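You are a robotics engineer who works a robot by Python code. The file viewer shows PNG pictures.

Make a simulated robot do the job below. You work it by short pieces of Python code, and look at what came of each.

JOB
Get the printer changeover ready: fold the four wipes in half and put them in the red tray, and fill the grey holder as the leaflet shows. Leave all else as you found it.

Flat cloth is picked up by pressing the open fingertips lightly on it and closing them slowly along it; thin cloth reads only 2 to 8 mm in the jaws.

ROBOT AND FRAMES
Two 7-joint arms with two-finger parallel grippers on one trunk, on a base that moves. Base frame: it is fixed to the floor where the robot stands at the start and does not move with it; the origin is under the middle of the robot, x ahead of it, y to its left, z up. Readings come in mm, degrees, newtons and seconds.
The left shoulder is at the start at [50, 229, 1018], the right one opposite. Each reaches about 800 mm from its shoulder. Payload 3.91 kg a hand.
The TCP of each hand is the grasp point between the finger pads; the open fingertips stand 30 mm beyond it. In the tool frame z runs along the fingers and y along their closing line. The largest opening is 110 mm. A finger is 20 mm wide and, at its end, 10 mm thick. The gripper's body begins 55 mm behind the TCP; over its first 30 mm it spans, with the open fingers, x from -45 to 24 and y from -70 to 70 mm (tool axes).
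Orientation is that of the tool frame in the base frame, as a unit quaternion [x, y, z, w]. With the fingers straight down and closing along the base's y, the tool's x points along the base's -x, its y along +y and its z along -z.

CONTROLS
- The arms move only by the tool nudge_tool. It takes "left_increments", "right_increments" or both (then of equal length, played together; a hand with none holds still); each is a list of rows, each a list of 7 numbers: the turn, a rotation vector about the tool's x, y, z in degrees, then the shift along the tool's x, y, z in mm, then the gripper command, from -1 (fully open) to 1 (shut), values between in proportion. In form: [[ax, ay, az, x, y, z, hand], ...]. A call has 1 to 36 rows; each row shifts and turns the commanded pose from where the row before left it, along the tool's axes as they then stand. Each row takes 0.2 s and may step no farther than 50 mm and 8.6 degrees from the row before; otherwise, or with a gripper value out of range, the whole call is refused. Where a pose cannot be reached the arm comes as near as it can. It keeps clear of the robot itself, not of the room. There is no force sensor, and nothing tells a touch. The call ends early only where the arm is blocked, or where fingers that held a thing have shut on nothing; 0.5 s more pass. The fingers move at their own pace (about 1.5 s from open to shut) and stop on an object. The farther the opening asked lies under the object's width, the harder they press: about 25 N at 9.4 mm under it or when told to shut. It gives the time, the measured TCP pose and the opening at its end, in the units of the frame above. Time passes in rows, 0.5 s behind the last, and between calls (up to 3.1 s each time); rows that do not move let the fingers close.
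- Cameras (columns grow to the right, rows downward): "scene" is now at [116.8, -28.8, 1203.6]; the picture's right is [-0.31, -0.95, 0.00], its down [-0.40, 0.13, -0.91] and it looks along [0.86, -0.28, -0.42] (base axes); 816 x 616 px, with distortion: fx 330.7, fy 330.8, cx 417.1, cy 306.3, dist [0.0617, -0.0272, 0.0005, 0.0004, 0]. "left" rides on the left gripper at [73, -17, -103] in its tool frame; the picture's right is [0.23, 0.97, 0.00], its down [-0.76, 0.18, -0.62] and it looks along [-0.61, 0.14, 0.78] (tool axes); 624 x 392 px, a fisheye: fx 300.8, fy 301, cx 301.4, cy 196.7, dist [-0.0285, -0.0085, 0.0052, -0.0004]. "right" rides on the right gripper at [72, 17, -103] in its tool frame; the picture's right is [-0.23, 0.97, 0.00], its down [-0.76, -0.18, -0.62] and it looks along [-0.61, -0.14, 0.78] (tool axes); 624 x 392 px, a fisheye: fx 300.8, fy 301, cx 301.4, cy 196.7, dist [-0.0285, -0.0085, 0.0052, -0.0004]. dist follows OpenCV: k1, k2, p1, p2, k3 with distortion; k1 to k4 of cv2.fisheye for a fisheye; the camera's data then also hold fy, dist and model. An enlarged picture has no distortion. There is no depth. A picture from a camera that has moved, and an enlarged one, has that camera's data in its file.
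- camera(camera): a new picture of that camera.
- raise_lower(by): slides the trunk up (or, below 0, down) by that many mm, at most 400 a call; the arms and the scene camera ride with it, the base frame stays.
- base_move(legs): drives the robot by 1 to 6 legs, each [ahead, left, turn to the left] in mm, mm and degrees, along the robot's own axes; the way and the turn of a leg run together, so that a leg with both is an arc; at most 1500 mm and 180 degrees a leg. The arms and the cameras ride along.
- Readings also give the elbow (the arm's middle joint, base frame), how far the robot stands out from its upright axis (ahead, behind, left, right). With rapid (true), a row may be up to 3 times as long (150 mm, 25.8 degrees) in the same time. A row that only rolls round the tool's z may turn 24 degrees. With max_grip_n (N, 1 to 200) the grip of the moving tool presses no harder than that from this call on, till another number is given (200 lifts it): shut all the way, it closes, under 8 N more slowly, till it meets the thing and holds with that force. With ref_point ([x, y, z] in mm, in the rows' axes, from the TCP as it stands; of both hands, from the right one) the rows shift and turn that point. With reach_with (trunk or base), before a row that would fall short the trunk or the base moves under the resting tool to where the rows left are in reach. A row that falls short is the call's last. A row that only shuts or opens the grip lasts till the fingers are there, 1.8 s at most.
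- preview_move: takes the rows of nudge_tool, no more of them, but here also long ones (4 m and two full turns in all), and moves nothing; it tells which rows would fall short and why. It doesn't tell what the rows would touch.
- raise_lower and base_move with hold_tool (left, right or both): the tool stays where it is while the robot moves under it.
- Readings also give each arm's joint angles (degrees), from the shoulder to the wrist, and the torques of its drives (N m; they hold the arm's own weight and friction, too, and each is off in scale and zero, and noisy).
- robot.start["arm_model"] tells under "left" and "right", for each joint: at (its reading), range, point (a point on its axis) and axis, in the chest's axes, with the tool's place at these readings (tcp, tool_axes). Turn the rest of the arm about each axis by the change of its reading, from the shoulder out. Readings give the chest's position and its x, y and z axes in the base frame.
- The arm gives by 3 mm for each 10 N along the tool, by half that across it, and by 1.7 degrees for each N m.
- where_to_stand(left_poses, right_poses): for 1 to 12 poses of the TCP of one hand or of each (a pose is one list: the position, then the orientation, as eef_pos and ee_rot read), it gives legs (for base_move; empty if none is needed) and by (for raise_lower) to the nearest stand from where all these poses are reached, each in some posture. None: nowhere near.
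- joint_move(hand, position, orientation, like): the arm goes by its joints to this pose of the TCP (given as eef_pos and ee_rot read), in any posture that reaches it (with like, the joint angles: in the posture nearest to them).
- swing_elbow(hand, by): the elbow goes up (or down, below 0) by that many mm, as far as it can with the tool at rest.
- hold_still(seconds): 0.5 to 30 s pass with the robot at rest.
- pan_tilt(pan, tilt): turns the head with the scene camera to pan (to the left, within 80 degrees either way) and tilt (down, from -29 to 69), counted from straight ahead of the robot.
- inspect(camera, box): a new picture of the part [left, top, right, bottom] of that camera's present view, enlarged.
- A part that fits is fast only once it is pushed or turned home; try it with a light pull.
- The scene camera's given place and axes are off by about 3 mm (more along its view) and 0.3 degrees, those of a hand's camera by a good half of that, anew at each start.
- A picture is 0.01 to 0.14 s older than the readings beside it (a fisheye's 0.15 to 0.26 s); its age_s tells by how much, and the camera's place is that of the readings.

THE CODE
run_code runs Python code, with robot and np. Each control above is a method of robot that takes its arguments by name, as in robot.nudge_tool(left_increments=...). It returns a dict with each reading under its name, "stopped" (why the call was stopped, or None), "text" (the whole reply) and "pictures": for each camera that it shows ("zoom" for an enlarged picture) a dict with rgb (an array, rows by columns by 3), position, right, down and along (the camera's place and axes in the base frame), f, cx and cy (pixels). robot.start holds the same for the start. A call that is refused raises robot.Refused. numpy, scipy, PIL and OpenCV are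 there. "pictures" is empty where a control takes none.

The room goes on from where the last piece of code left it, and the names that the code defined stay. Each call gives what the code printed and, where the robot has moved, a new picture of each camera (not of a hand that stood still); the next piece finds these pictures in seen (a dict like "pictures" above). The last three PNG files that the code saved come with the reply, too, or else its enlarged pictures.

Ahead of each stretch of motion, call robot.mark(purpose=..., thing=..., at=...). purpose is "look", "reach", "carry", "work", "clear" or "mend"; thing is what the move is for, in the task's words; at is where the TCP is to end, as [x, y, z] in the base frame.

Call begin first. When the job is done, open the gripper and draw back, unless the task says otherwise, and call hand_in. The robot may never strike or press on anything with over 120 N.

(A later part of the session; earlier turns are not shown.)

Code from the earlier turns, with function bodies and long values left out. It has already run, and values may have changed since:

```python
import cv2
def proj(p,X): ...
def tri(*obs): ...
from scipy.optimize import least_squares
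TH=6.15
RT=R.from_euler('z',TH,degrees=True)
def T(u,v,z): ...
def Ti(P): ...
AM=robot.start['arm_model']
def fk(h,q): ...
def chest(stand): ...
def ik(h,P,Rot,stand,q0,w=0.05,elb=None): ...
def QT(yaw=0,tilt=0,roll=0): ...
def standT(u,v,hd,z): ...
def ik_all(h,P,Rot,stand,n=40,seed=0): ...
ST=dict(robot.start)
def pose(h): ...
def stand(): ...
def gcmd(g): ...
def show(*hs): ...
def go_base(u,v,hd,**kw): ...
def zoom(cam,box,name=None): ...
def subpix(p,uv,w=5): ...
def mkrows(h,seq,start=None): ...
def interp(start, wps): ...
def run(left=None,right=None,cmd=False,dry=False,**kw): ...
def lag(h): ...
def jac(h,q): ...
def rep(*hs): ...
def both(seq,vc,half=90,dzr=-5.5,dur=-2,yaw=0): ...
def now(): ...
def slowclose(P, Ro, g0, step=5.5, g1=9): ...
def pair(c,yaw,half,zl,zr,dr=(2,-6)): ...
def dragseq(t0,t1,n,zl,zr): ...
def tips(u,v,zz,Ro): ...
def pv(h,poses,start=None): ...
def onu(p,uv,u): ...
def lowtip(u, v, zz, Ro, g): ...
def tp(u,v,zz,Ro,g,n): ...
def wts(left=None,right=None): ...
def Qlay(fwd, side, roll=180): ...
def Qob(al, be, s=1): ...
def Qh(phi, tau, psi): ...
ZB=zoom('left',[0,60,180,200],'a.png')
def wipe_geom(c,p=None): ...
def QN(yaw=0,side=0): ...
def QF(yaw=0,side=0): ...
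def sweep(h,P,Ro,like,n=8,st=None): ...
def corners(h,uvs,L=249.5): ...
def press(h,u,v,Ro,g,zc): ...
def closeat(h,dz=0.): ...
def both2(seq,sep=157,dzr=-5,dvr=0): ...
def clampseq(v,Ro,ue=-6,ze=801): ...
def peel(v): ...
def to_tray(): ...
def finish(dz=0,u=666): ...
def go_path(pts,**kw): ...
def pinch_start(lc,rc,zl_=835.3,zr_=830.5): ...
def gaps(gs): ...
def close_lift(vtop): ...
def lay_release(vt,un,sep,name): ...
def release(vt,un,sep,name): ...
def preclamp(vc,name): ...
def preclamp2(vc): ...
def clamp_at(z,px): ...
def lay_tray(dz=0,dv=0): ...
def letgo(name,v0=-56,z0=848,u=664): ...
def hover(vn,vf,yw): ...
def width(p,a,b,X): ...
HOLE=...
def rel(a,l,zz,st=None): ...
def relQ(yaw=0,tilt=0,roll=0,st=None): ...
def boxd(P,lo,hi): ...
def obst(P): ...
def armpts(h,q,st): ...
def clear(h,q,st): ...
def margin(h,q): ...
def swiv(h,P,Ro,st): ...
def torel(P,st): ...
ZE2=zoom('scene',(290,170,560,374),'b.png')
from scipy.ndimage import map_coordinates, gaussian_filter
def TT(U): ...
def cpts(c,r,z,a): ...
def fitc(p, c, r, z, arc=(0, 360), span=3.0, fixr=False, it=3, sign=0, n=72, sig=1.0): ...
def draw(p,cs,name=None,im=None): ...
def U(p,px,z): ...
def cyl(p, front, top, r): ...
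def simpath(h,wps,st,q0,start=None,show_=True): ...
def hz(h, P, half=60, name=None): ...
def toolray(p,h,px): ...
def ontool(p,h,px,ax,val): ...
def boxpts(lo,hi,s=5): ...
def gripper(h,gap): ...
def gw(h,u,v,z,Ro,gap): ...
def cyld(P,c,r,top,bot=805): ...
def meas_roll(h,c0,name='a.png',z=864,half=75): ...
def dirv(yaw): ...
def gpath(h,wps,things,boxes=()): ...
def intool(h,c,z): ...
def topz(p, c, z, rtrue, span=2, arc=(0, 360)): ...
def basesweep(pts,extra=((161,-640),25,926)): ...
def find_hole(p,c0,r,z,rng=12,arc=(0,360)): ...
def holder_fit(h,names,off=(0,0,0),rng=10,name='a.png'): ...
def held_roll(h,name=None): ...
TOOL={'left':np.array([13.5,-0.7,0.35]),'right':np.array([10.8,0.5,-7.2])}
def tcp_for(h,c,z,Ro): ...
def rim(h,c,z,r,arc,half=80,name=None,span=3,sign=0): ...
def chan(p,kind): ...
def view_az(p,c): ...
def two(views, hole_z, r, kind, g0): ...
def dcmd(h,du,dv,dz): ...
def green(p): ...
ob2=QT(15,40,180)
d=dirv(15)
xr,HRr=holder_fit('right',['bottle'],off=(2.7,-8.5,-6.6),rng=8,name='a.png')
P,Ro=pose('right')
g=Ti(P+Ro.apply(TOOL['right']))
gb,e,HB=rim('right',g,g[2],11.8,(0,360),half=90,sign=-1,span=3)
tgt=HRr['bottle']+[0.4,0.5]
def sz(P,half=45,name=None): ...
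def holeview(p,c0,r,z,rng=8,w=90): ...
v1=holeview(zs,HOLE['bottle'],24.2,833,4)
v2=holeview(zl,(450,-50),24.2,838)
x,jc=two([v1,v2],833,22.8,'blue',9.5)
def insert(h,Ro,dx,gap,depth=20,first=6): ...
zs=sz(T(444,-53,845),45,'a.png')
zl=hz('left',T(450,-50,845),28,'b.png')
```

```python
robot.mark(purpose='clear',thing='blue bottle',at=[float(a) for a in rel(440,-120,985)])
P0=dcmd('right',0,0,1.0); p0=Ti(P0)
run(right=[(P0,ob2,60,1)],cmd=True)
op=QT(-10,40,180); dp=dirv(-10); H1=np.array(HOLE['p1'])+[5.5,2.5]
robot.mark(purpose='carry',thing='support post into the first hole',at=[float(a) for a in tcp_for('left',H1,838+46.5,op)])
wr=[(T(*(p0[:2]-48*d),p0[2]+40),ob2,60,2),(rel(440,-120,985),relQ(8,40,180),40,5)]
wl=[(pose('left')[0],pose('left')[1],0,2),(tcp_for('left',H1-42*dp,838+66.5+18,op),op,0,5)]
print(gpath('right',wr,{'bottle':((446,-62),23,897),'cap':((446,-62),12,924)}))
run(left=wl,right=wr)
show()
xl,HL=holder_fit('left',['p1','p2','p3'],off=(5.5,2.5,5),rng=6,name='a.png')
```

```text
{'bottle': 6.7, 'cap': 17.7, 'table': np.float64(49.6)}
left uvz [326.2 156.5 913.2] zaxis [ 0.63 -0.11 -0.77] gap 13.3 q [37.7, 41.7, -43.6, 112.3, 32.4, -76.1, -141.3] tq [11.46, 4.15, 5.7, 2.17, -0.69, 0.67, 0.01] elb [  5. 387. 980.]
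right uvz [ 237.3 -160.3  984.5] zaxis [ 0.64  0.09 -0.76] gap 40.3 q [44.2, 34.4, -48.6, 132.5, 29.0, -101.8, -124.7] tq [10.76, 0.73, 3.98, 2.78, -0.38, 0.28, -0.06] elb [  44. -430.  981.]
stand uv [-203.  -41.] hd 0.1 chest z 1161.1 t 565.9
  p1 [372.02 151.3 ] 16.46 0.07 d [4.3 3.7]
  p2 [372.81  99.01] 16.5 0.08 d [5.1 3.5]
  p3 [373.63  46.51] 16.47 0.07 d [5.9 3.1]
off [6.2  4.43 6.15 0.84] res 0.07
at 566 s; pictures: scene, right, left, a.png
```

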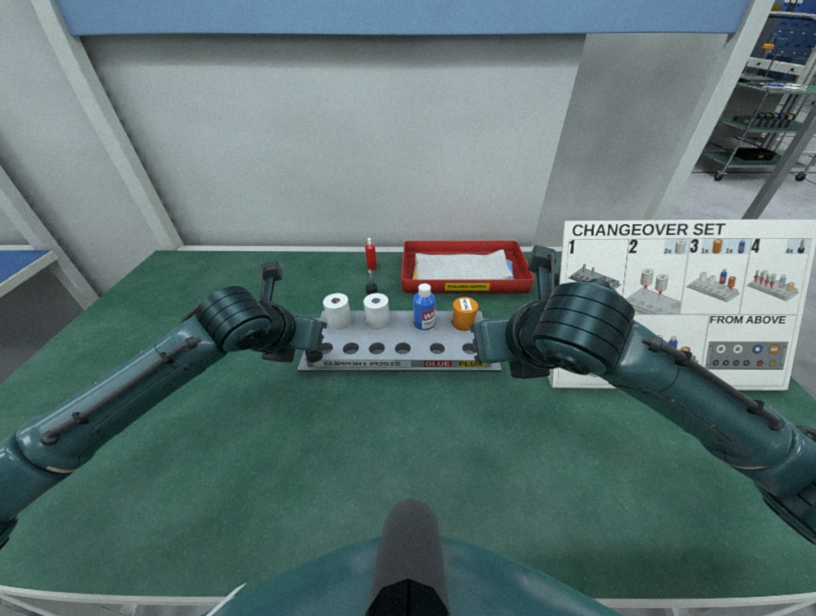

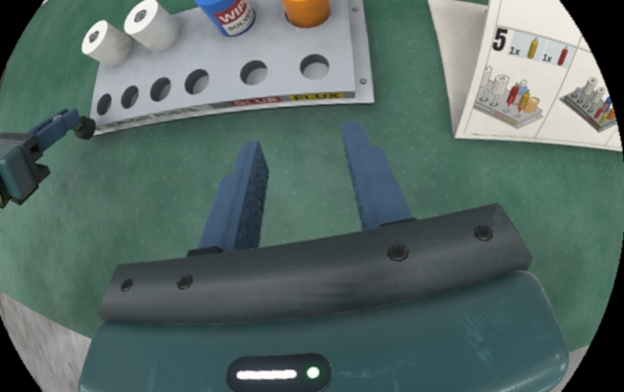

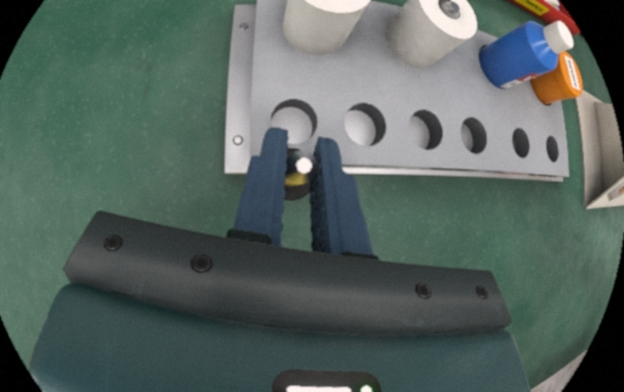

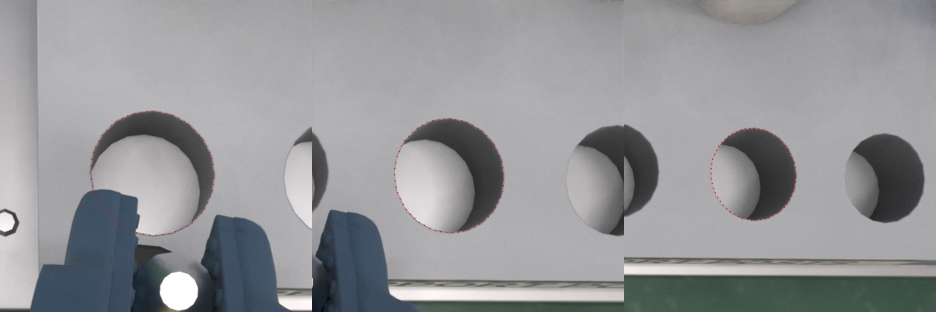

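```python
def held_post(h,name=None):
    P,Ro=pose(h); g=Ti(P+Ro.apply(TOOL[h])); p=hz(h,T(*g)-[0,0,20],60)
    t=fitc(p,g,2.95,g[2],span=1.5,sign=-1); yw=np.degrees(np.arctan2(*RT.inv().apply(Ro.apply([0,0,1]))[[1,0]]))
    b=fitc(p,t[0],14.6,g[2]-48.5,span=2.0,arc=[(yw+150,yw+200)],fixr=True)
    if name: draw(p,[(t[0],t[1],g[2]),(b[0],14.6,g[2]-48.5)],name)
    TOOL[h]=intool(h,t[0],g[2]); print('tip',t,TOOL[h],'base ahead',((b[0]-t[0])@dirv(yw)).round(2)); return t
print(TOOL['left']); held_post('left')
tgt=HL['p1']-0.9*dp+0.5*dirv(80)
run(left=[(tcp_for('left',tgt,839+66.5+7,op),op,0,3)],cmd=True); print(lag('left'))
zs=sz(T(*HOLE['p1'],845),35,'a.png'); zr=hz('right',T(370,140,838),20,'b.png'); zl=hz('left',T(*HL['p1'],850),55,'c.png')
```

```text
[ 9.85 -1.51 -4.14]
tip (array([331.48, 157.36]), 2.97, 0.01) [ 9.92 -1.7  -4.08] base ahead 0.53
[-0.11 -0.71 -0.5 ]
at 567 s; pictures: scene, left, a.png, b.png, c.png
```

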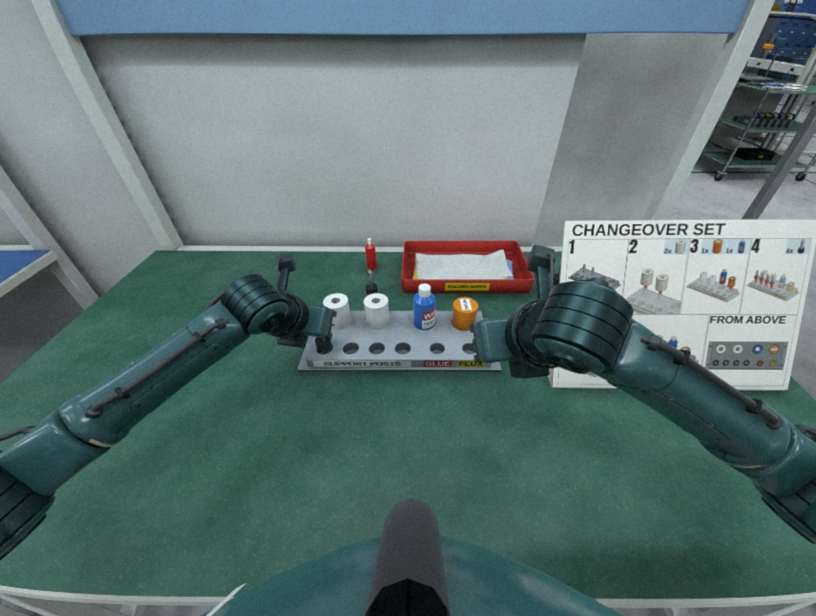

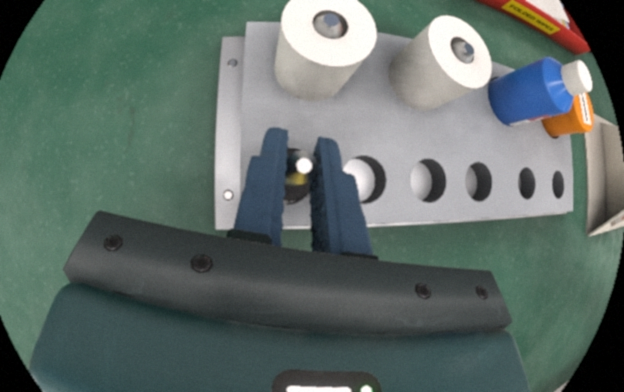

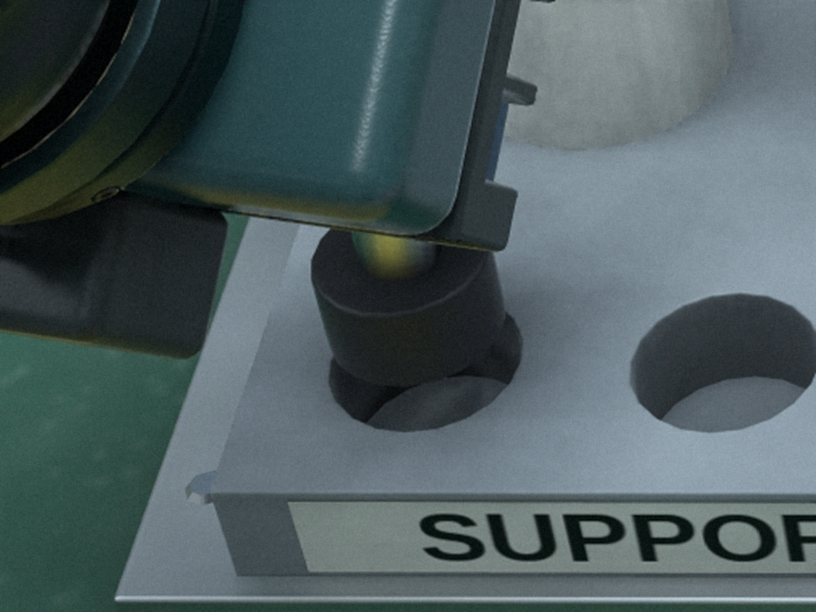

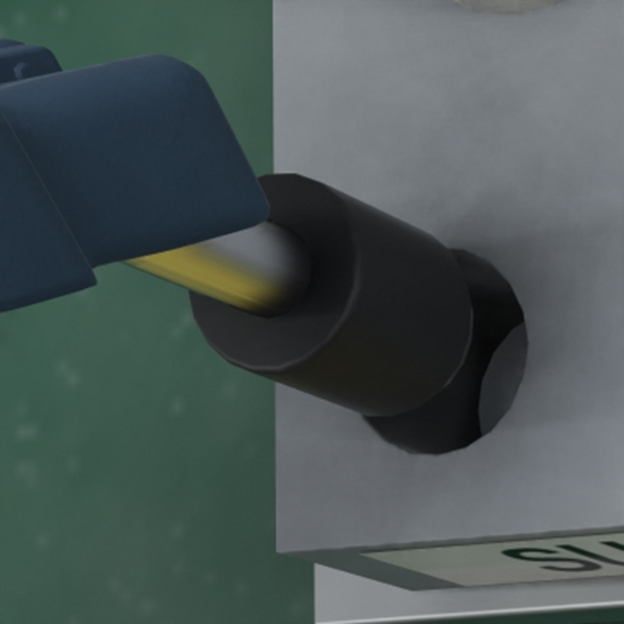

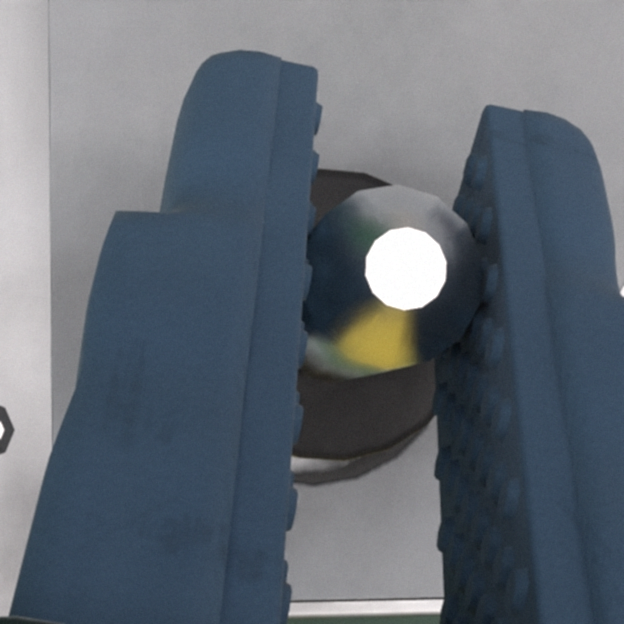

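```python
def lateral(p,c,r,zs_,kind=None,span=4.5):
    q=chan(p,kind) if kind else p; g=gaussian_filter(q['rgb'].astype(float).mean(2),1.0); az=view_az(p,c); l=dirv(az+270); res=[]
    s=np.linspace(r-span,r+span,91)
    for sd in (1,-1):
        E=[]
        for z in zs_:
            uv=proj(p,TT(np.c_[np.array(c)+sd*s[:,None]*l,np.full(len(s),z)])); v=map_coordinates(g,uv.T[::-1],order=1,mode='nearest')
            gr=np.gradient(gaussian_filter(v,1.5))*(-1 if kind else 1); E.append(s[gr.argmax()])
        res.append(np.array(E))
    off=(np.median(res[0])-np.median(res[1]))/2; print('  az',round(az),'left edges',res[0].round(1),'right',res[1].round(1),'off',round(off,2))
    return l,off
def two_lat(views,r,h0,h1,kind=None):
    L=[];b=[]
    for p,c,z in views:
        l,o=lateral(p,c,r,np.linspace(z+h0,z+h1,5),kind); L.append(l); b.append(o)
    x=np.linalg.lstsq(np.array(L),np.array(b),rcond=None)[0]; print('du,dv',x.round(2)); return x
v1=holeview(zs,HOLE['p1'],16.3,833,4,w=80); v2=holeview(zr,(368,139),16.3,827,9,w=80)
x=two_lat([v1,v2],14.6,11,21)
draw(zr,[(v2[1],16.3,827),(v2[1]+x,14.6,834),(v2[1]+x,14.6,852)],'a.png'); _=draw(zs,[(v1[1],16.3,833),(v1[1]+x,14.6,840),(v1[1]+x,14.6,858)],'b.png')
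```

```text
hole (array([368.03, 147.41]), 16.32, 0.07)
  hole (array([372.53, 138.6 ]), 16.33, 0.07)
  az -158 left edges [14.6 14.6 14.6 14.6 14.6] right [14.9 15.  15.  15.1 17.1] off -0.2
  az -114 left edges [13.3 13.3 13.2 13.2 13.2] right [16.4 16.4 16.5 16.5 16.5] off -1.65
du,dv [2.1  0.65]
at 567 s; pictures: a.png, b.png
```

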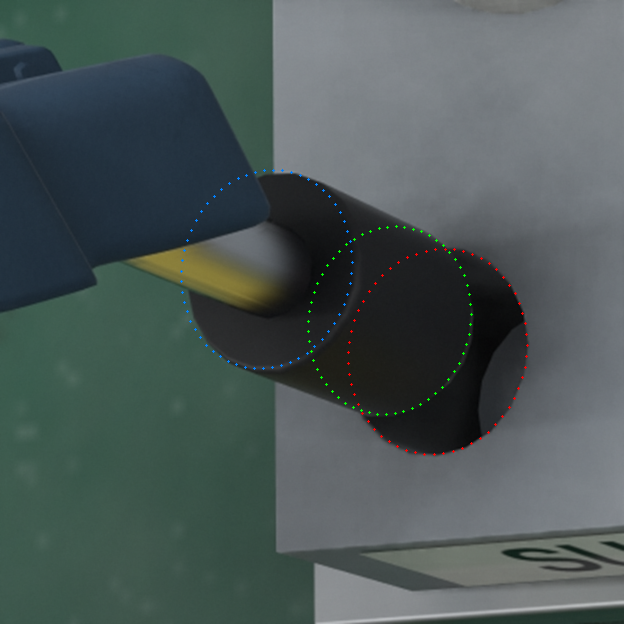

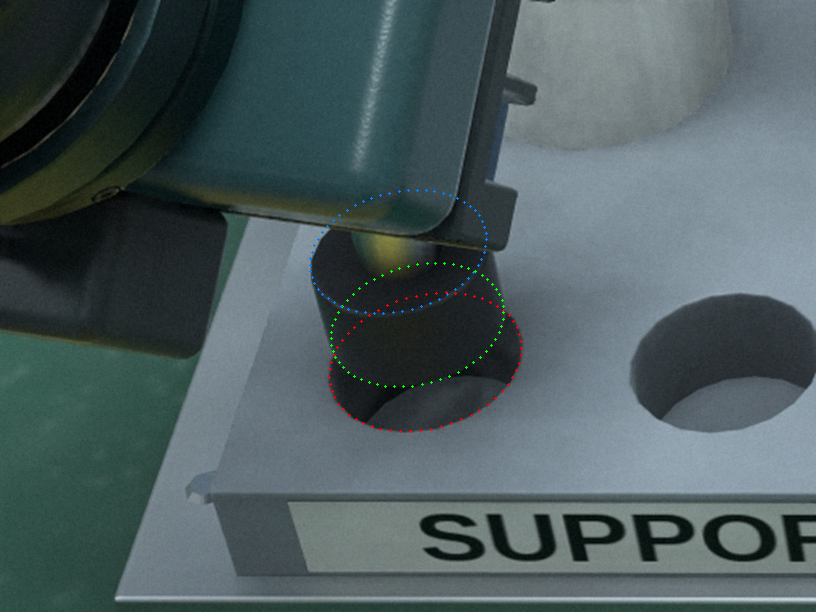

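```python
insert('left',op,(2.1,0.65),7.0,depth=20.3)
zs=sz(T(*HOLE['p1'],845),35,'a.png'); zr=hz('right',T(370,140,838),20,'b.png')
```

```text
lag [-0.11 -0.71 -0.5 ] [-0.08  0.26  0.3 ] 13.3
lag [0.53 0.4  0.2 ] [364.18 151.05 875.9 ]
at 569 s; pictures: scene, left, a.png, b.png
```

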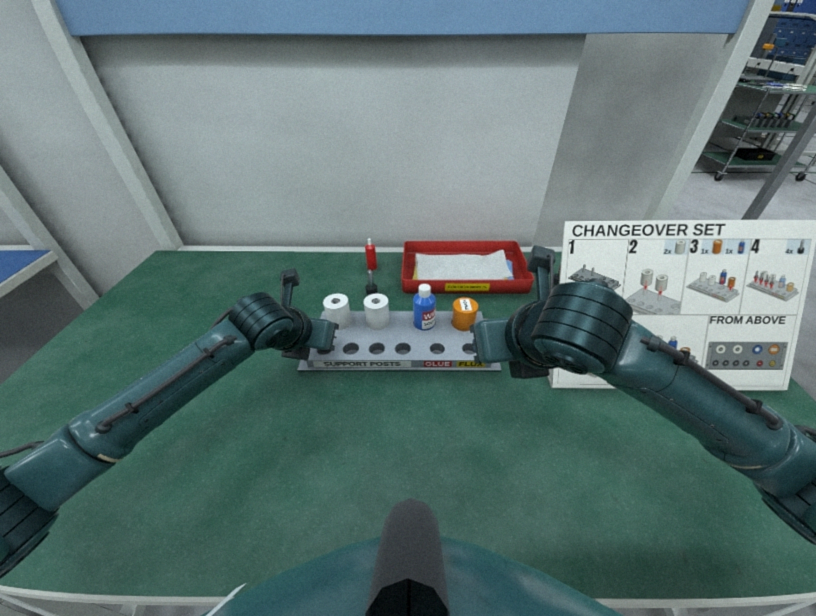

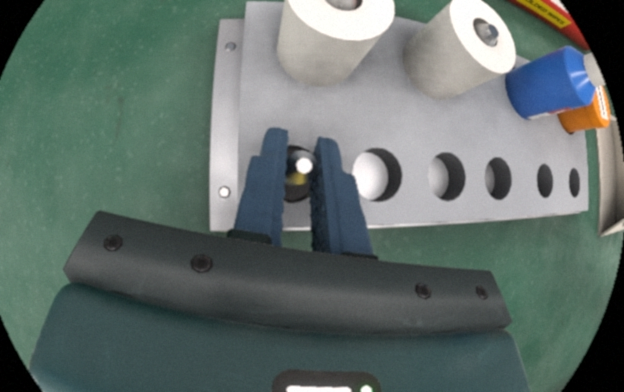

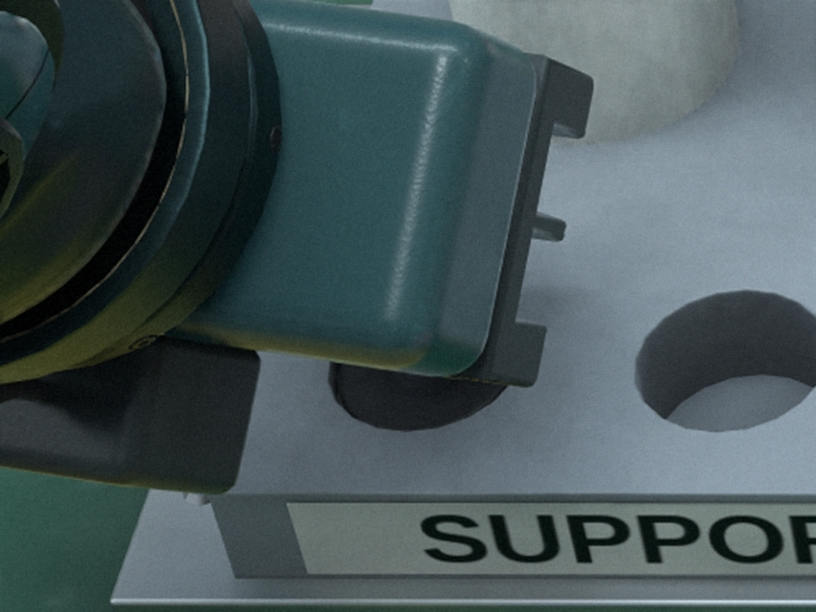

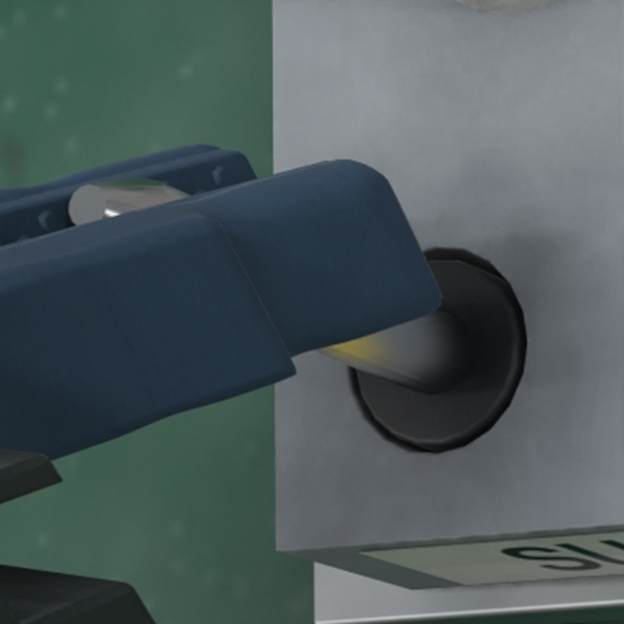

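```python
robot.mark(purpose='clear',thing='support post in first hole',at=[float(a) for a in T(400,120,975)])
P0=dcmd('left',0,0,-1.0); p0=Ti(P0)
run(left=[(P0,op,0,1),(P0,op,30,1)],cmd=True)
run(left=[(T(*(p0[:2]-14*dp),p0[2]+48),op,32,2),(T(385,115,975),QT(0,40,180),36,2)],cmd=True)
zl_=sz(T(480,-320,900),85,'a.png'); zh=sz(T(400,60,850),70,'b.png')
for px in []: pass
print(Ti(zl_['position']))
```

```text
[ -86.87  -38.92 1324.6 ]
at 571 s; pictures: scene, left, a.png, b.png
```

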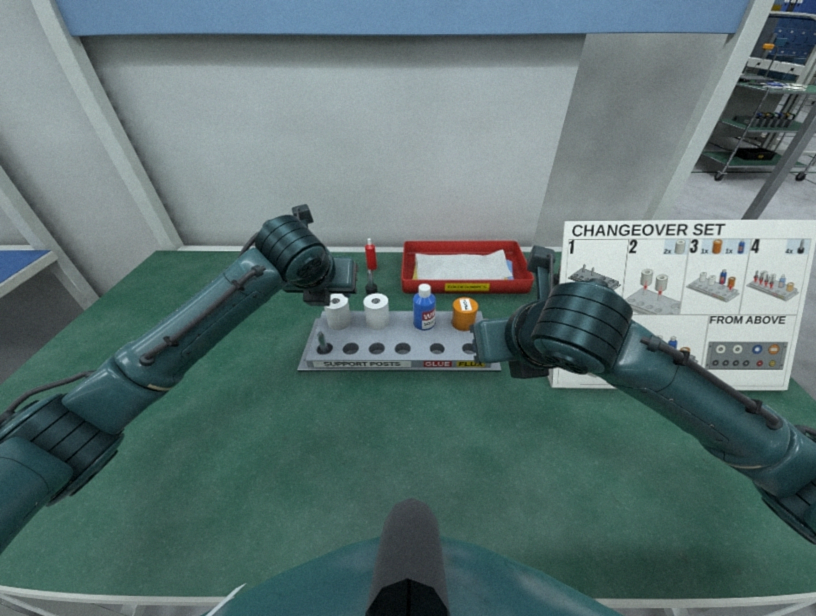

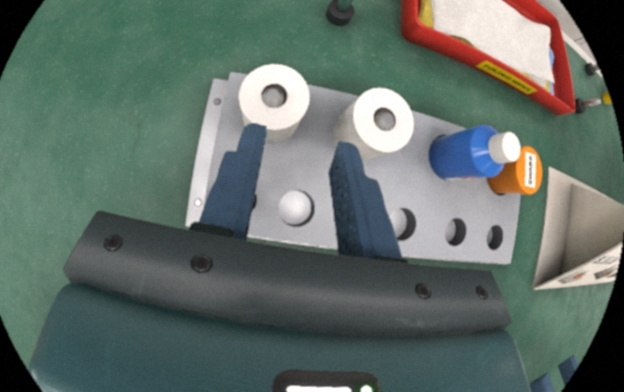

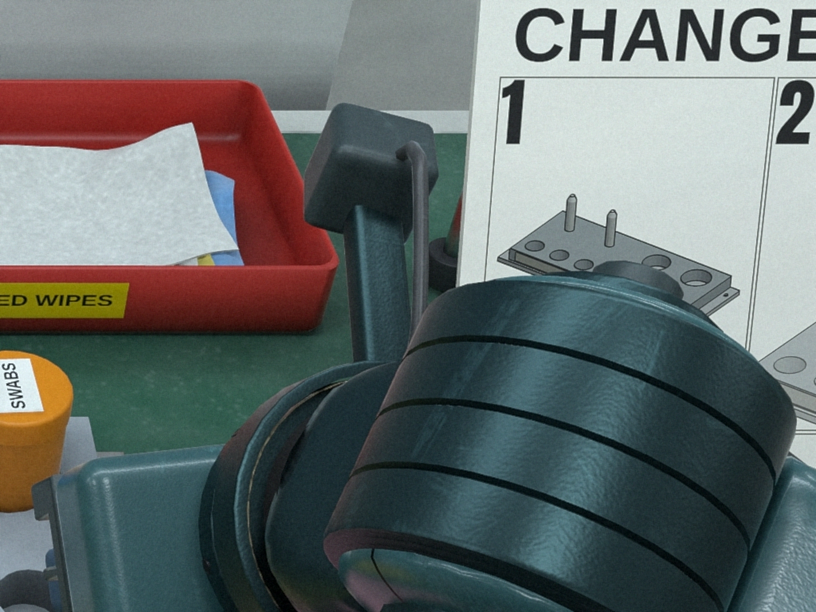

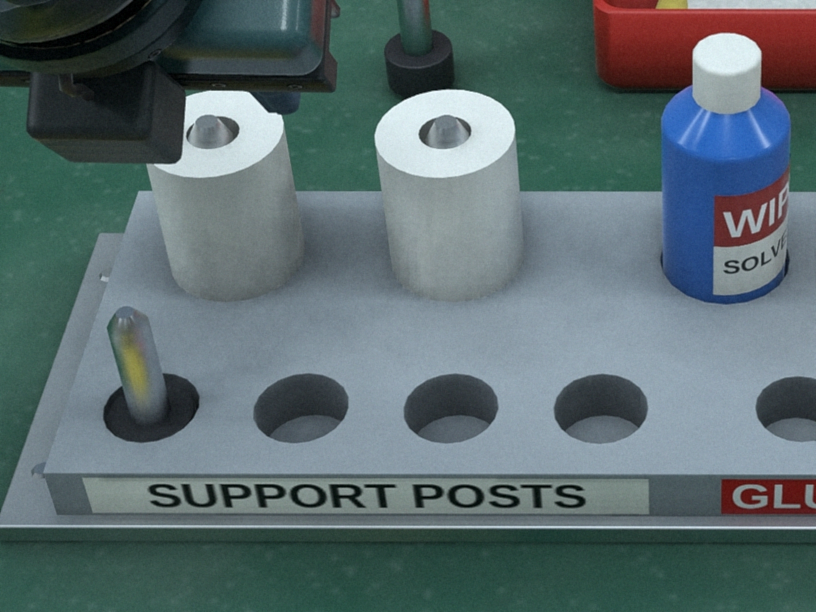

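```python
S=robot.camera(camera='scene')['pictures']['scene']
X,e=tri((ZE2,(149,43)),(S,(565,221))); print('leaflet TL',Ti(X).round(0),e)
print('BL',U(S,(552,388),808).round(0),'plate',U(ZB,(517,348),812).round(0),U(ZB,(424,324),812).round(0))
X,e=tri((ZB,(345,181)),(ZE2,(150,43))); print('TL2',Ti(X).round(0),e)
print('tray corner',U(zl_,(337,262),845).round(0),U(zl_,(312,332),805).round(0))
LF=np.array([[300+138*t,v,805+265*t] for t in np.linspace(0,1,20) for v in np.linspace(-715,-283,24)]+
            [[(300+138*t)*s+(1-s)*485,v,(805+265*t)*s+(1-s)*810] for t in (0.85,) for s in np.linspace(0,1,12) for v in (-335,-665)])
PA=np.array([595.,82]); PC=np.array([632.,-405])
def simbase(h,path,q0,P,Ro,zc):
    q=np.array(q0); x,y,h0,_=stand(); u0,v0=Ti([x,y,0])[:2]; cur=np.array([u0,v0,h0-TH]); me=0
    for p in path:
        for t in np.linspace(0,1,8)[1:]:
            s=cur+(np.array(p)-cur)*t; q,e,_=ik(h,P,Ro,standT(*s,zc),q,w=0.1); me=max(me,e)
        cur=np.array(p)
    print('after base',q.round(0),round(me,1)); return q
for s_ in [(-210,-170,-58,1161),(-210,-150,-60,1125),(-210,-190,-60,1125)]:
    st=standT(*s_); print(s_)
    q=simbase('left',[s_[:3]],ST['left_joint angles'],*pose('left'),s_[3])
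    oA=QT(5,40,180)
    q=simpath('left',[(T(540,80,965),oA,0,4),(T(589,81,867),oA,0,3)],st,q)
    q=simpath('left',[(T(560,80,990),oA,0,3),(T(380,95,985),QT(5,40,180),0,4),(T(366,97,876),QT(5,40,180),0,3)],st,q)
    for yw,tl in ((-60,50),(-55,45)):
        oC=QT(yw,tl,180); dC=dirv(yw)
        q2=simpath('left',[(T(380,60,1000),QT(-5,40,180),0,3),(T(540,-170,985),QT(-35,tl,180),0,7),(T(*(PC-40*dC),915),oC,0,5),(T(*(PC-6*dC),867),oC,0,2)],st,q)
        print('    elbow',armpts('left',q2,st)[0][7].round(0))
```

```text
leaflet TL [ 442. -288. 1069.] [1.7, 1.7]
BL [ 294. -289.  808.] plate [ 492. -298.  812.] [ 482. -381.  812.]
TL2 [ 445. -295. 1069.] [3.3, 3.3]
tray corner [ 593. -326.  845.] [ 585. -320.  805.]
(-210, -170, -58, 1161)
after base [  19.  144. -100.  123.  -47.  -17.    6.] 6.1
left q [-13. 110. -64.  76. -32.  -4.  10.] err 0.1 marg 6 {'leaf': 287, 'upr': 721, 'sign': 250, 'wb': 999, 'cab': 600, 'tab': 69}
left q [-25. 125. -83. 123. -39. -50.  23.] err 6.6 marg 3 {'leaf': 285, 'upr': 723, 'sign': 220, 'wb': 999, 'cab': 610, 'tab': 78}
left q [ -63.  133.    0.   68.   71.   14. -116.] err 73.5 marg 3 {'leaf': 2, 'upr': 362, 'sign': 233, 'wb': 901, 'cab': 579, 'tab': 108}
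    elbow [ 308. -136. 1238.]
left q [-63. 134.   0.  67.  56.  10. -97.] err 70.2 marg 3 {'leaf': -7, 'upr': 351, 'sign': 229, 'wb': 891, 'cab': 583, 'tab': 109}
    elbow [ 306. -145. 1242.]
(-210, -150, -60, 1125)
after base [ -43.   23.   96.  125.   52.  -94. -169.] 0.4
left q [ -30.   48.   63.   81.   37.  -66. -161.] err 0.0 marg 6 {'leaf': 287, 'upr': 721, 'sign': 250, 'wb': 999, 'cab': 600, 'tab': 66}
left q [ -36.    8.   82.  128.   37.  -82. -169.] err 0.1 marg 3 {'leaf': 285, 'upr': 723, 'sign': 220, 'wb': 999, 'cab': 610, 'tab': 16}
left q [  86.   62. -116.   57.   90.  -12. -169.] err 40.2 marg 3 {'leaf': 15, 'upr': 333, 'sign': 241, 'wb': 871, 'cab': 580, 'tab': 26}
    elbow [ 323.  -84. 1106.]
left q [  84.   61. -110.   54.   90.  -21. -169.] err 31.8 marg 3 {'leaf': 5, 'upr': 318, 'sign': 233, 'wb': 858, 'cab': 577, 'tab': 26}
    elbow [ 323.  -93. 1102.]
(-210, -190, -60, 1125)
after base [ -57.   21.   98.  119.   62.  -82. -169.] 0.4
left q [ -45.   51.   66.   76.   48.  -58. -161.] err 0.0 marg 6 {'leaf': 287, 'upr': 721, 'sign': 250, 'wb': 999, 'cab': 600, 'tab': 69}
left q [ -48.    9.   83.  123.   45.  -73. -167.] err 0.0 marg 4 {'leaf': 285, 'upr': 723, 'sign': 220, 'wb': 999, 'cab': 610, 'tab': 61}
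left q [ -63.  129.   -1.   62.   59.   19. -106.] err 40.2 marg 3 {'leaf': 2, 'upr': 341, 'sign': 244, 'wb': 880, 'cab': 574, 'tab': 72}
    elbow [ 314. -154. 1195.]
left q [ -63.  123.   13.   68.  115.   -3. -169.] err 44.7 marg 3 {'leaf': -13, 'upr': 332, 'sign': 234, 'wb': 871, 'cab': 587, 'tab': 72}
    elbow [ 318. -132. 1187.]
at 571 s; pictures: none, as the robot has not moved
```

```python
LF=np.array([[294+150*t,v,805+265*t] for t in np.linspace(0,1,20) for v in np.linspace(-715,-285,24)]+
            [[(294+150*t)*s+(1-s)*485,v,(805+265*t)*s+(1-s)*810] for t in (0.85,) for s in np.linspace(0,1,12) for v in (-345,-655)])
st=standT(-205,100,-30,1161)
q=simbase('left',[(-205,100,-30)],ST['left_joint angles'],*pose('left'),1161)
oA=QT(-15,40,180); dA=dirv(-15)
q=simpath('left',[(T(520,100,965),oA,0,4),(T(*(PA-6*dA),867),oA,0,3)],st,q)
q=simpath('left',[(T(560,90,990),oA,0,3),(T(380,97,985),oA,0,4),(T(366,99,876),oA,0,3)],st,q)
q=simpath('left',[(T(350,103,930),oA,0,2),(rel(430,150,990,st),relQ(-10,40,180,st),0,4)],st,q)
for s_ in [(-210,-150,-55,1161),(-210,-150,-58,1130),(-210,-190,-58,1130),(-210,-110,-60,1110)]:
    st=standT(*s_); print(s_)
    for yw,tl in ((-60,50),(-55,45),(-52,50)):
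        oC=QT(yw,tl,180); dC=dirv(yw)
        q2=simpath('left',[(T(400,-130,1000),QT(-45,tl,180),0,7),(T(560,-240,975),oC,0,5),(T(*(PC-40*dC),915),oC,0,4),(T(*(PC-6*dC),867),oC,0,2)],st,q)
        print('    elbow',armpts('left',q2,st)[0][7].round(0),'wrist',armpts('left',q2,st)[0][15].round(0),clear('left',q2,st)['leaf'])
```

```text
after base [  40.   45.  -35.  117.   25. -103. -115.] 0.0
left q [  53.   31.  -38.   54.   30.  -56. -153.] err 0.1 marg 18 {'leaf': 319, 'upr': 745, 'sign': 264, 'wb': 999, 'cab': 600, 'tab': 69}
left q [  26.   49.  -39.  116.   20.  -81. -120.] err 0.1 marg 20 {'leaf': 311, 'upr': 750, 'sign': 220, 'wb': 999, 'cab': 609, 'tab': 78}
left q [  41.   39.  -43.  136.   34. -100. -129.] err 0.0 marg 8 {'leaf': 327, 'upr': 854, 'sign': 437, 'wb': 999, 'cab': 831, 'tab': 105}
(-210, -150, -55, 1161)
left q [ -63.  140.    0.   69.   77.   13. -118.] err 93.0 marg 3 {'leaf': 4, 'upr': 376, 'sign': 239, 'wb': 914, 'cab': 594, 'tab': 100}
    elbow [ 297. -124. 1250.] wrist [ 485. -249. 1052.] 4
left q [-63. 141.   0.  68.  63.   9. -99.] err 90.1 marg 3 {'leaf': -6, 'upr': 368, 'sign': 239, 'wb': 906, 'cab': 606, 'tab': 103}
    elbow [ 294. -132. 1253.] wrist [ 483. -260. 1057.] -4
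left q [ -63.  141.    0.   70.   94.    9. -129.] err 88.8 marg 3 {'leaf': -5, 'upr': 373, 'sign': 240, 'wb': 912, 'cab': 602, 'tab': 100}
    elbow [ 295. -131. 1252.] wrist [ 477. -258. 1051.] -5
(-210, -150, -58, 1130)
left q [ -63.  136.    0.   65.   64.   15. -106.] err 62.1 marg 3 {'leaf': 5, 'upr': 359, 'sign': 249, 'wb': 897, 'cab': 583, 'tab': 56}
    elbow [ 304. -131. 1213.] wrist [ 504. -257. 1027.] 5
left q [ -63.  133.    8.   68.  125.   -1. -169.] err 64.7 marg 3 {'leaf': -15, 'upr': 351, 'sign': 239, 'wb': 889, 'cab': 596, 'tab': 61}
    elbow [ 306. -123. 1210.] wrist [ 484. -279. 1025.] -15
left q [ -63.  137.    0.   66.   76.   10. -112.] err 57.1 marg 3 {'leaf': -5, 'upr': 355, 'sign': 239, 'wb': 894, 'cab': 590, 'tab': 56}
    elbow [ 302. -138. 1215.] wrist [ 495. -268. 1025.] -5
(-210, -190, -58, 1130)
left q [ -63.  131.    0.   64.   60.   17. -106.] err 48.6 marg 3 {'leaf': 2, 'upr': 346, 'sign': 246, 'wb': 886, 'cab': 572, 'tab': 60}
    elbow [ 310. -149. 1205.] wrist [ 515. -265. 1018.] 2
left q [ -63.  128.   11.   69.  118.   -2. -169.] err 52.2 marg 3 {'leaf': -13, 'upr': 339, 'sign': 241, 'wb': 877, 'cab': 592, 'tab': 51}
    elbow [ 313. -135. 1200.] wrist [ 493. -289. 1015.] -13
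left q [ -63.  133.   -0.   66.   76.   12. -116.] err 41.0 marg 3 {'leaf': -8, 'upr': 344, 'sign': 242, 'wb': 883, 'cab': 587, 'tab': 60}
    elbow [ 308. -157. 1208.] wrist [ 505. -275. 1014.] -8
(-210, -110, -60, 1110)
left q [ -63.  138.   -1.   62.   63.   14. -101.] err 59.8 marg 3 {'leaf': 7, 'upr': 362, 'sign': 248, 'wb': 901, 'cab': 591, 'tab': 34}
    elbow [ 301. -119. 1196.] wrist [ 503. -254. 1020.] 11
left q [ -63.  135.    9.   65.  127.   -4. -169.] err 63.3 marg 3 {'leaf': -10, 'upr': 353, 'sign': 236, 'wb': 891, 'cab': 595, 'tab': 44}
    elbow [ 305. -109. 1193.] wrist [ 485. -276. 1021.] -10
left q [ -63.  139.   -1.   64.   75.    9. -107.] err 55.0 marg 3 {'leaf': -1, 'upr': 358, 'sign': 236, 'wb': 897, 'cab': 593, 'tab': 34}
    elbow [ 298. -126. 1199.] wrist [ 494. -265. 1017.] 0
at 571 s; pictures: none, as the robot has not moved
```

```python
def swiv2(h,P,Ro,st,q3s=(0,-15,-30,-45,-60)):
    out=[]
    c,Rc=chest(st); Pl=Rc.inv().apply(np.array(P)-c); Rl=(Rc.inv()*Ro).as_matrix()
    rg=np.array(AM[h]['range']); lo=rg[:,0]+3;hi=rg[:,1]-3
    for q3 in q3s:
        q0=np.array([40,50,q3,55,50,-45,-150.])
        def f(q):
            p,A,pts=fk(h,q); return np.r_[p-Pl,cv2.Rodrigues(A@Rl.T)[0].ravel()*200,3*(q[2]-q3)]
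        s=least_squares(f,q0,bounds=(lo,hi),max_nfev=25)
        if np.linalg.norm(s.fun)<1.5: out.append(s.x)
    return out
res=[]
for s_ in [(-210,-170,-60,1130),(-210,-210,-60,1130),(-210,-250,-60,1161),(-210,-190,-60,1090)]:
    st=standT(*s_)
    for yw in (-45,-55,-65):
        for tl in (35,42,50):
            for q in swiv2('left',T(*(PC-6*dirv(yw)),867),QT(yw,tl,180),st,(-15,-35,-55,-75)):
                res.append((min(clear('left',q,st)['leaf'],4*margin('left',q)),s_,yw,tl,q.round(0).tolist(),clear('left',q,st)['leaf']))
for r_ in sorted(res,reverse=True)[:12]: print(r_)
```

```text
at 571 s; pictures: none, as the robot has not moved
```

```python
for s_ in [(-210,-210,-60,1130),(-210,-190,-60,1090)]:
    st=standT(*s_)
    for yw,tl in ((-45,50),(-55,42),(-60,50),(-45,60)):
        P=T(*(PC-6*dirv(yw)),867); Ro=QT(yw,tl,180); c,Rc=chest(st); sh=Rc.apply([50,229,0])+c
        o=ik_all('left',P,Ro,st,n=14)
        print(s_,yw,tl,round(np.linalg.norm(P-Ro.apply([0,0,190])-sh)),[(round(m),q.round(0).tolist(),clear('left',q,st)['leaf']) for m,q,e in o[:3]])
```

```text
(-210, -210, -60, 1130) -45 50 554 [(56, [55.0, 68.0, -65.0, 58.0, -100.0, 27.0, 5.0], 13), (55, [42.0, 64.0, -42.0, 58.0, -109.0, 33.0, 2.0], 14), (52, [39.0, 63.0, -35.0, 58.0, -112.0, 35.0, 1.0], 14)]
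(-210, -210, -60, 1130) -55 42 578 [(44, [68.0, 65.0, -80.0, 46.0, -73.0, 37.0, -25.0], 15), (44, [55.0, 62.0, -52.0, 46.0, -90.0, 43.0, -23.0], 17), (44, [50.0, 60.0, -41.0, 46.0, -97.0, 47.0, -24.0], 17)]
(-210, -210, -60, 1130) -60 50 577 [(44, [62.0, 67.0, -75.0, 46.0, -57.0, 31.0, -44.0], 35), (44, [59.0, 66.0, -70.0, 46.0, -61.0, 32.0, -43.0], 35), (44, [40.0, 57.0, -21.0, 46.0, -95.0, 45.0, -38.0], 33)]
(-210, -210, -60, 1130) -45 60 545 [(52, [60.0, 71.0, -80.0, 61.0, -112.0, 9.0, 25.0], 22), (51, [38.0, 67.0, -45.0, 61.0, -113.0, 18.0, 10.0], 25), (50, [34.0, 65.0, -37.0, 61.0, -114.0, 20.0, 7.0], 25)]
(-210, -190, -60, 1090) -45 50 551 [(57, [60.0, 67.0, -63.0, 59.0, -105.0, 33.0, 8.0], 19), (53, [50.0, 64.0, -46.0, 59.0, -111.0, 38.0, 5.0], 20), (49, [46.0, 62.0, -37.0, 59.0, -115.0, 41.0, 3.0], 20)]
(-210, -190, -60, 1090) -55 42 576 [(44, [67.0, 63.0, -66.0, 46.0, -87.0, 45.0, -19.0], 23), (44, [58.0, 60.0, -45.0, 46.0, -99.0, 50.0, -20.0], 23), (44, [59.0, 60.0, -47.0, 46.0, -98.0, 50.0, -19.0], 23)]
(-210, -190, -60, 1090) -60 50 574 [(46, [56.0, 64.0, -51.0, 48.0, -82.0, 40.0, -32.0], 44), (46, [63.0, 66.0, -66.0, 48.0, -72.0, 37.0, -34.0], 43), (46, [53.0, 63.0, -44.0, 48.0, -86.0, 42.0, -32.0], 44)]
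(-210, -190, -60, 1090) -45 60 540 [(51, [70.0, 71.0, -88.0, 63.0, -113.0, 14.0, 27.0], 27), (50, [54.0, 70.0, -62.0, 63.0, -114.0, 20.0, 19.0], 30), (48, [45.0, 67.0, -47.0, 63.0, -116.0, 23.0, 14.0], 31)]
at 571 s; pictures: none, as the robot has not moved
```

```python
SA_=(-216,120,-55,1161); st=standT(*SA_)
q=simbase('left',[(-240,40,-25),SA_[:3]],ST['left_joint angles'],*pose('left'),1161)
oA=QT(-15,40,180); dA=dirv(-15)
q=simpath('left',[(T(540,95,950),oA,0,4),(T(*(PA-6*dA),867),oA,0,3)],st,q)
oA2=QT(-25,40,180)
q=simpath('left',[(T(560,90,990),oA,0,3),(T(345,110,985),oA2,0,5),(T(330,115,915),oA2,0,2),(T(366,99,876),oA2,0,3)],st,q)
print(armpts('left',q,st)[0][7].round(0))
q=simpath('left',[(T(355,103,930),oA2,0,2),(T(400,60,1010),QT(-35,45,180),0,3)],st,q)
for SC_ in [(-216,-190,-60,1095),(-216,-170,-60,1080),(-216,-190,-55,1080)]:
  stc=standT(*SC_)
  for yw,tl in ((-60,50),(-65,50),(-62,55)):
    oC=QT(yw,tl,180); dC=dirv(yw)
    qc,e,_=ik('left',T(*(PC-6*dC),867),oC,stc,[50,62,-40,48,-88,42,-32]); print(SC_,yw,tl,qc.round(0),round(e,1),clear('left',qc,stc)['leaf'])
    qp=simpath('left',[(T(*(PC-30*dC),910),oC,0,2),(T(590,-300,950),oC,0,3)],stc,qc)
```

```text
after base [ 15. 108. -34. 132.  49. -71. -74.] 0.3
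left q [  22.   72.  -30.   77.   45.  -50. -131.] err 0.2 marg 19 {'leaf': 316, 'upr': 745, 'sign': 257, 'wb': 999, 'cab': 599, 'tab': 69}
left q [ 27. 100. -66. 129.  21. -51. -81.] err 0.9 marg 3 {'leaf': 314, 'upr': 750, 'sign': 220, 'wb': 999, 'cab': 609, 'tab': 78}
[ 248.  395. 1197.]
left q [  31.  111.  -46.  129.   50.  -44. -108.] err 0.1 marg 7 {'leaf': 316, 'upr': 817, 'sign': 373, 'wb': 999, 'cab': 797, 'tab': 105}
(-216, -190, -60, 1095) -60 50 [ 52.  60. -40.  44. -88.  44. -35.] 0.0 38
left q [ 38.  90. -42.  73. -69.  39. -27.] err 0.1 marg 48 {'leaf': 41, 'upr': 329, 'sign': 223, 'wb': 870, 'cab': 551, 'tab': 81}
(-216, -190, -60, 1095) -65 50 [ 55.  58. -38.  38. -84.  49. -46.] 0.1 40
left q [ 37.  88. -39.  69. -64.  44. -36.] err 0.1 marg 43 {'leaf': 48, 'upr': 329, 'sign': 221, 'wb': 870, 'cab': 544, 'tab': 81}
(-216, -190, -60, 1095) -62 55 [ 48.  60. -35.  45. -82.  41. -43.] 0.0 49
left q [ 31.  91. -39.  73. -56.  33. -38.] err 0.2 marg 49 {'leaf': 53, 'upr': 341, 'sign': 229, 'wb': 882, 'cab': 550, 'tab': 76}
(-216, -170, -60, 1080) -60 50 [ 57.  58. -42.  42. -91.  45. -33.] 0.0 41
left q [ 44.  86. -42.  72. -77.  44. -22.] err 0.1 marg 47 {'leaf': 43, 'upr': 329, 'sign': 223, 'wb': 870, 'cab': 551, 'tab': 81}
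(-216, -170, -60, 1080) -65 50 [ 59.  56. -40.  36. -87.  50. -44.] 0.1 42
left q [ 43.  84. -39.  69. -72.  48. -31.] err 0.1 marg 41 {'leaf': 50, 'upr': 329, 'sign': 221, 'wb': 870, 'cab': 544, 'tab': 81}
(-216, -170, -60, 1080) -62 55 [ 53.  58. -37.  43. -85.  42. -40.] 0.0 52
left q [ 37.  88. -38.  73. -67.  37. -30.] err 0.1 marg 47 {'leaf': 55, 'upr': 341, 'sign': 229, 'wb': 882, 'cab': 550, 'tab': 76}
(-216, -190, -55, 1080) -60 50 [ 62.  51. -43.  38. -92.  47. -36.] 0.1 35
left q [ 50.  78. -41.  70. -83.  49. -22.] err 0.1 marg 43 {'leaf': 40, 'upr': 329, 'sign': 223, 'wb': 870, 'cab': 551, 'tab': 81}
(-216, -190, -55, 1080) -65 50 [ 65.  49. -41.  31. -88.  51. -48.] 0.1 35
left q [ 50.  76. -39.  66. -79.  53. -32.] err 0.1 marg 36 {'leaf': 46, 'upr': 329, 'sign': 221, 'wb': 870, 'cab': 544, 'tab': 81}
(-216, -190, -55, 1080) -62 55 [ 58.  52. -39.  39. -87.  44. -44.] 0.1 46
left q [ 44.  79. -37.  71. -76.  43. -29.] err 0.1 marg 44 {'leaf': 51, 'upr': 341, 'sign': 229, 'wb': 882, 'cab': 550, 'tab': 76}
at 571 s; pictures: none, as the robot has not moved
```

```python
SA_=(-212,170,-48,1161); st=standT(*SA_)
q=simbase('left',[(-230,65,-24),SA_[:3]],ST['left_joint angles'],*pose('left'),1161)
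oA=QT(-18,40,180); dA=dirv(-18)
q=simpath('left',[(T(520,105,965),oA,0,4),(T(*(PA-6*dA),867),oA,0,3)],st,q)
q=simpath('left',[(T(560,90,990),oA,0,3),(T(345,110,985),oA2,0,5),(T(330,115,915),oA2,0,2),(T(366,99,876),oA2,0,3)],st,q)
robot.mark(purpose='reach',thing='support post (behind the holder)',at=[float(a) for a in T(*(PA-6*dA),867)])
go_base(*SA_[:3],hold_tool='left')
show()
w=[(T(515,108,968),oA,38,4),(T(*(PA-28*dA),914),oA,38,3),(T(*(PA-27*dA),912),oA,38,1)]
print(gpath('left',w,{'roll1':((448,136),25,905),'roll2':((448,51),25,905),'bottle':((449,-50),23,937),'A':(PA,7.5,877)}))
run(left=w)
show('left')
HP=hz('left',T(*PA,860),60,'a.png')
```

```text
after base [  26.   60.  -22.  123.   29. -106. -103.] 0.0
left q [  38.   49.  -27.   67.   33.  -59. -145.] err 0.1 marg 17 {'leaf': 323, 'upr': 748, 'sign': 264, 'wb': 999, 'cab': 599, 'tab': 69}
left q [   6.   66.  -23.  123.   25.  -73. -112.] err 0.1 marg 9 {'leaf': 317, 'upr': 753, 'sign': 220, 'wb': 999, 'cab': 609, 'tab': 78}
left uvz [386.  111.7 974.3] zaxis [ 0.64 -0.01 -0.77] gap 34.4 q [25.1, 59.2, -21.2, 123.8, 28.0, -105.6, -103.3] tq [8.54, 7.63, 5.47, 0.58, -0.67, 0.36, -0.01] elb [ 249.  398. 1020.]
right uvz [ -10.4 -236.   984. ] zaxis [ 0.49 -0.42 -0.77] gap 40.3 q [44.2, 34.3, -48.7, 132.4, 29.0, -101.9, -124.7] tq [10.81, 0.63, 4.24, 2.87, -0.47, 0.35, -0.01] elb [-340. -269.  982.]
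stand uv [-208.  176.] hd -48.9 chest z 1161.9 t 578.6
{'roll1': 36.5, 'roll2': 32.0, 'bottle': 86.7, 'A': 17.2, 'table': np.float64(77.6)}
left uvz [569.5  89.7 912.7] zaxis [ 0.61 -0.2  -0.77] gap 37.4 q [36.3, 53.9, -25.1, 78.8, 34.6, -67.3, -141.4] tq [11.41, 9.2, 5.67, 1.75, -0.57, 0.69, 0.05] elb [ 263.  356. 1020.]
stand uv [-208.  176.] hd -48.8 chest z 1161.9 t 580.6
at 581 s; pictures: scene, right, left, a.png
```

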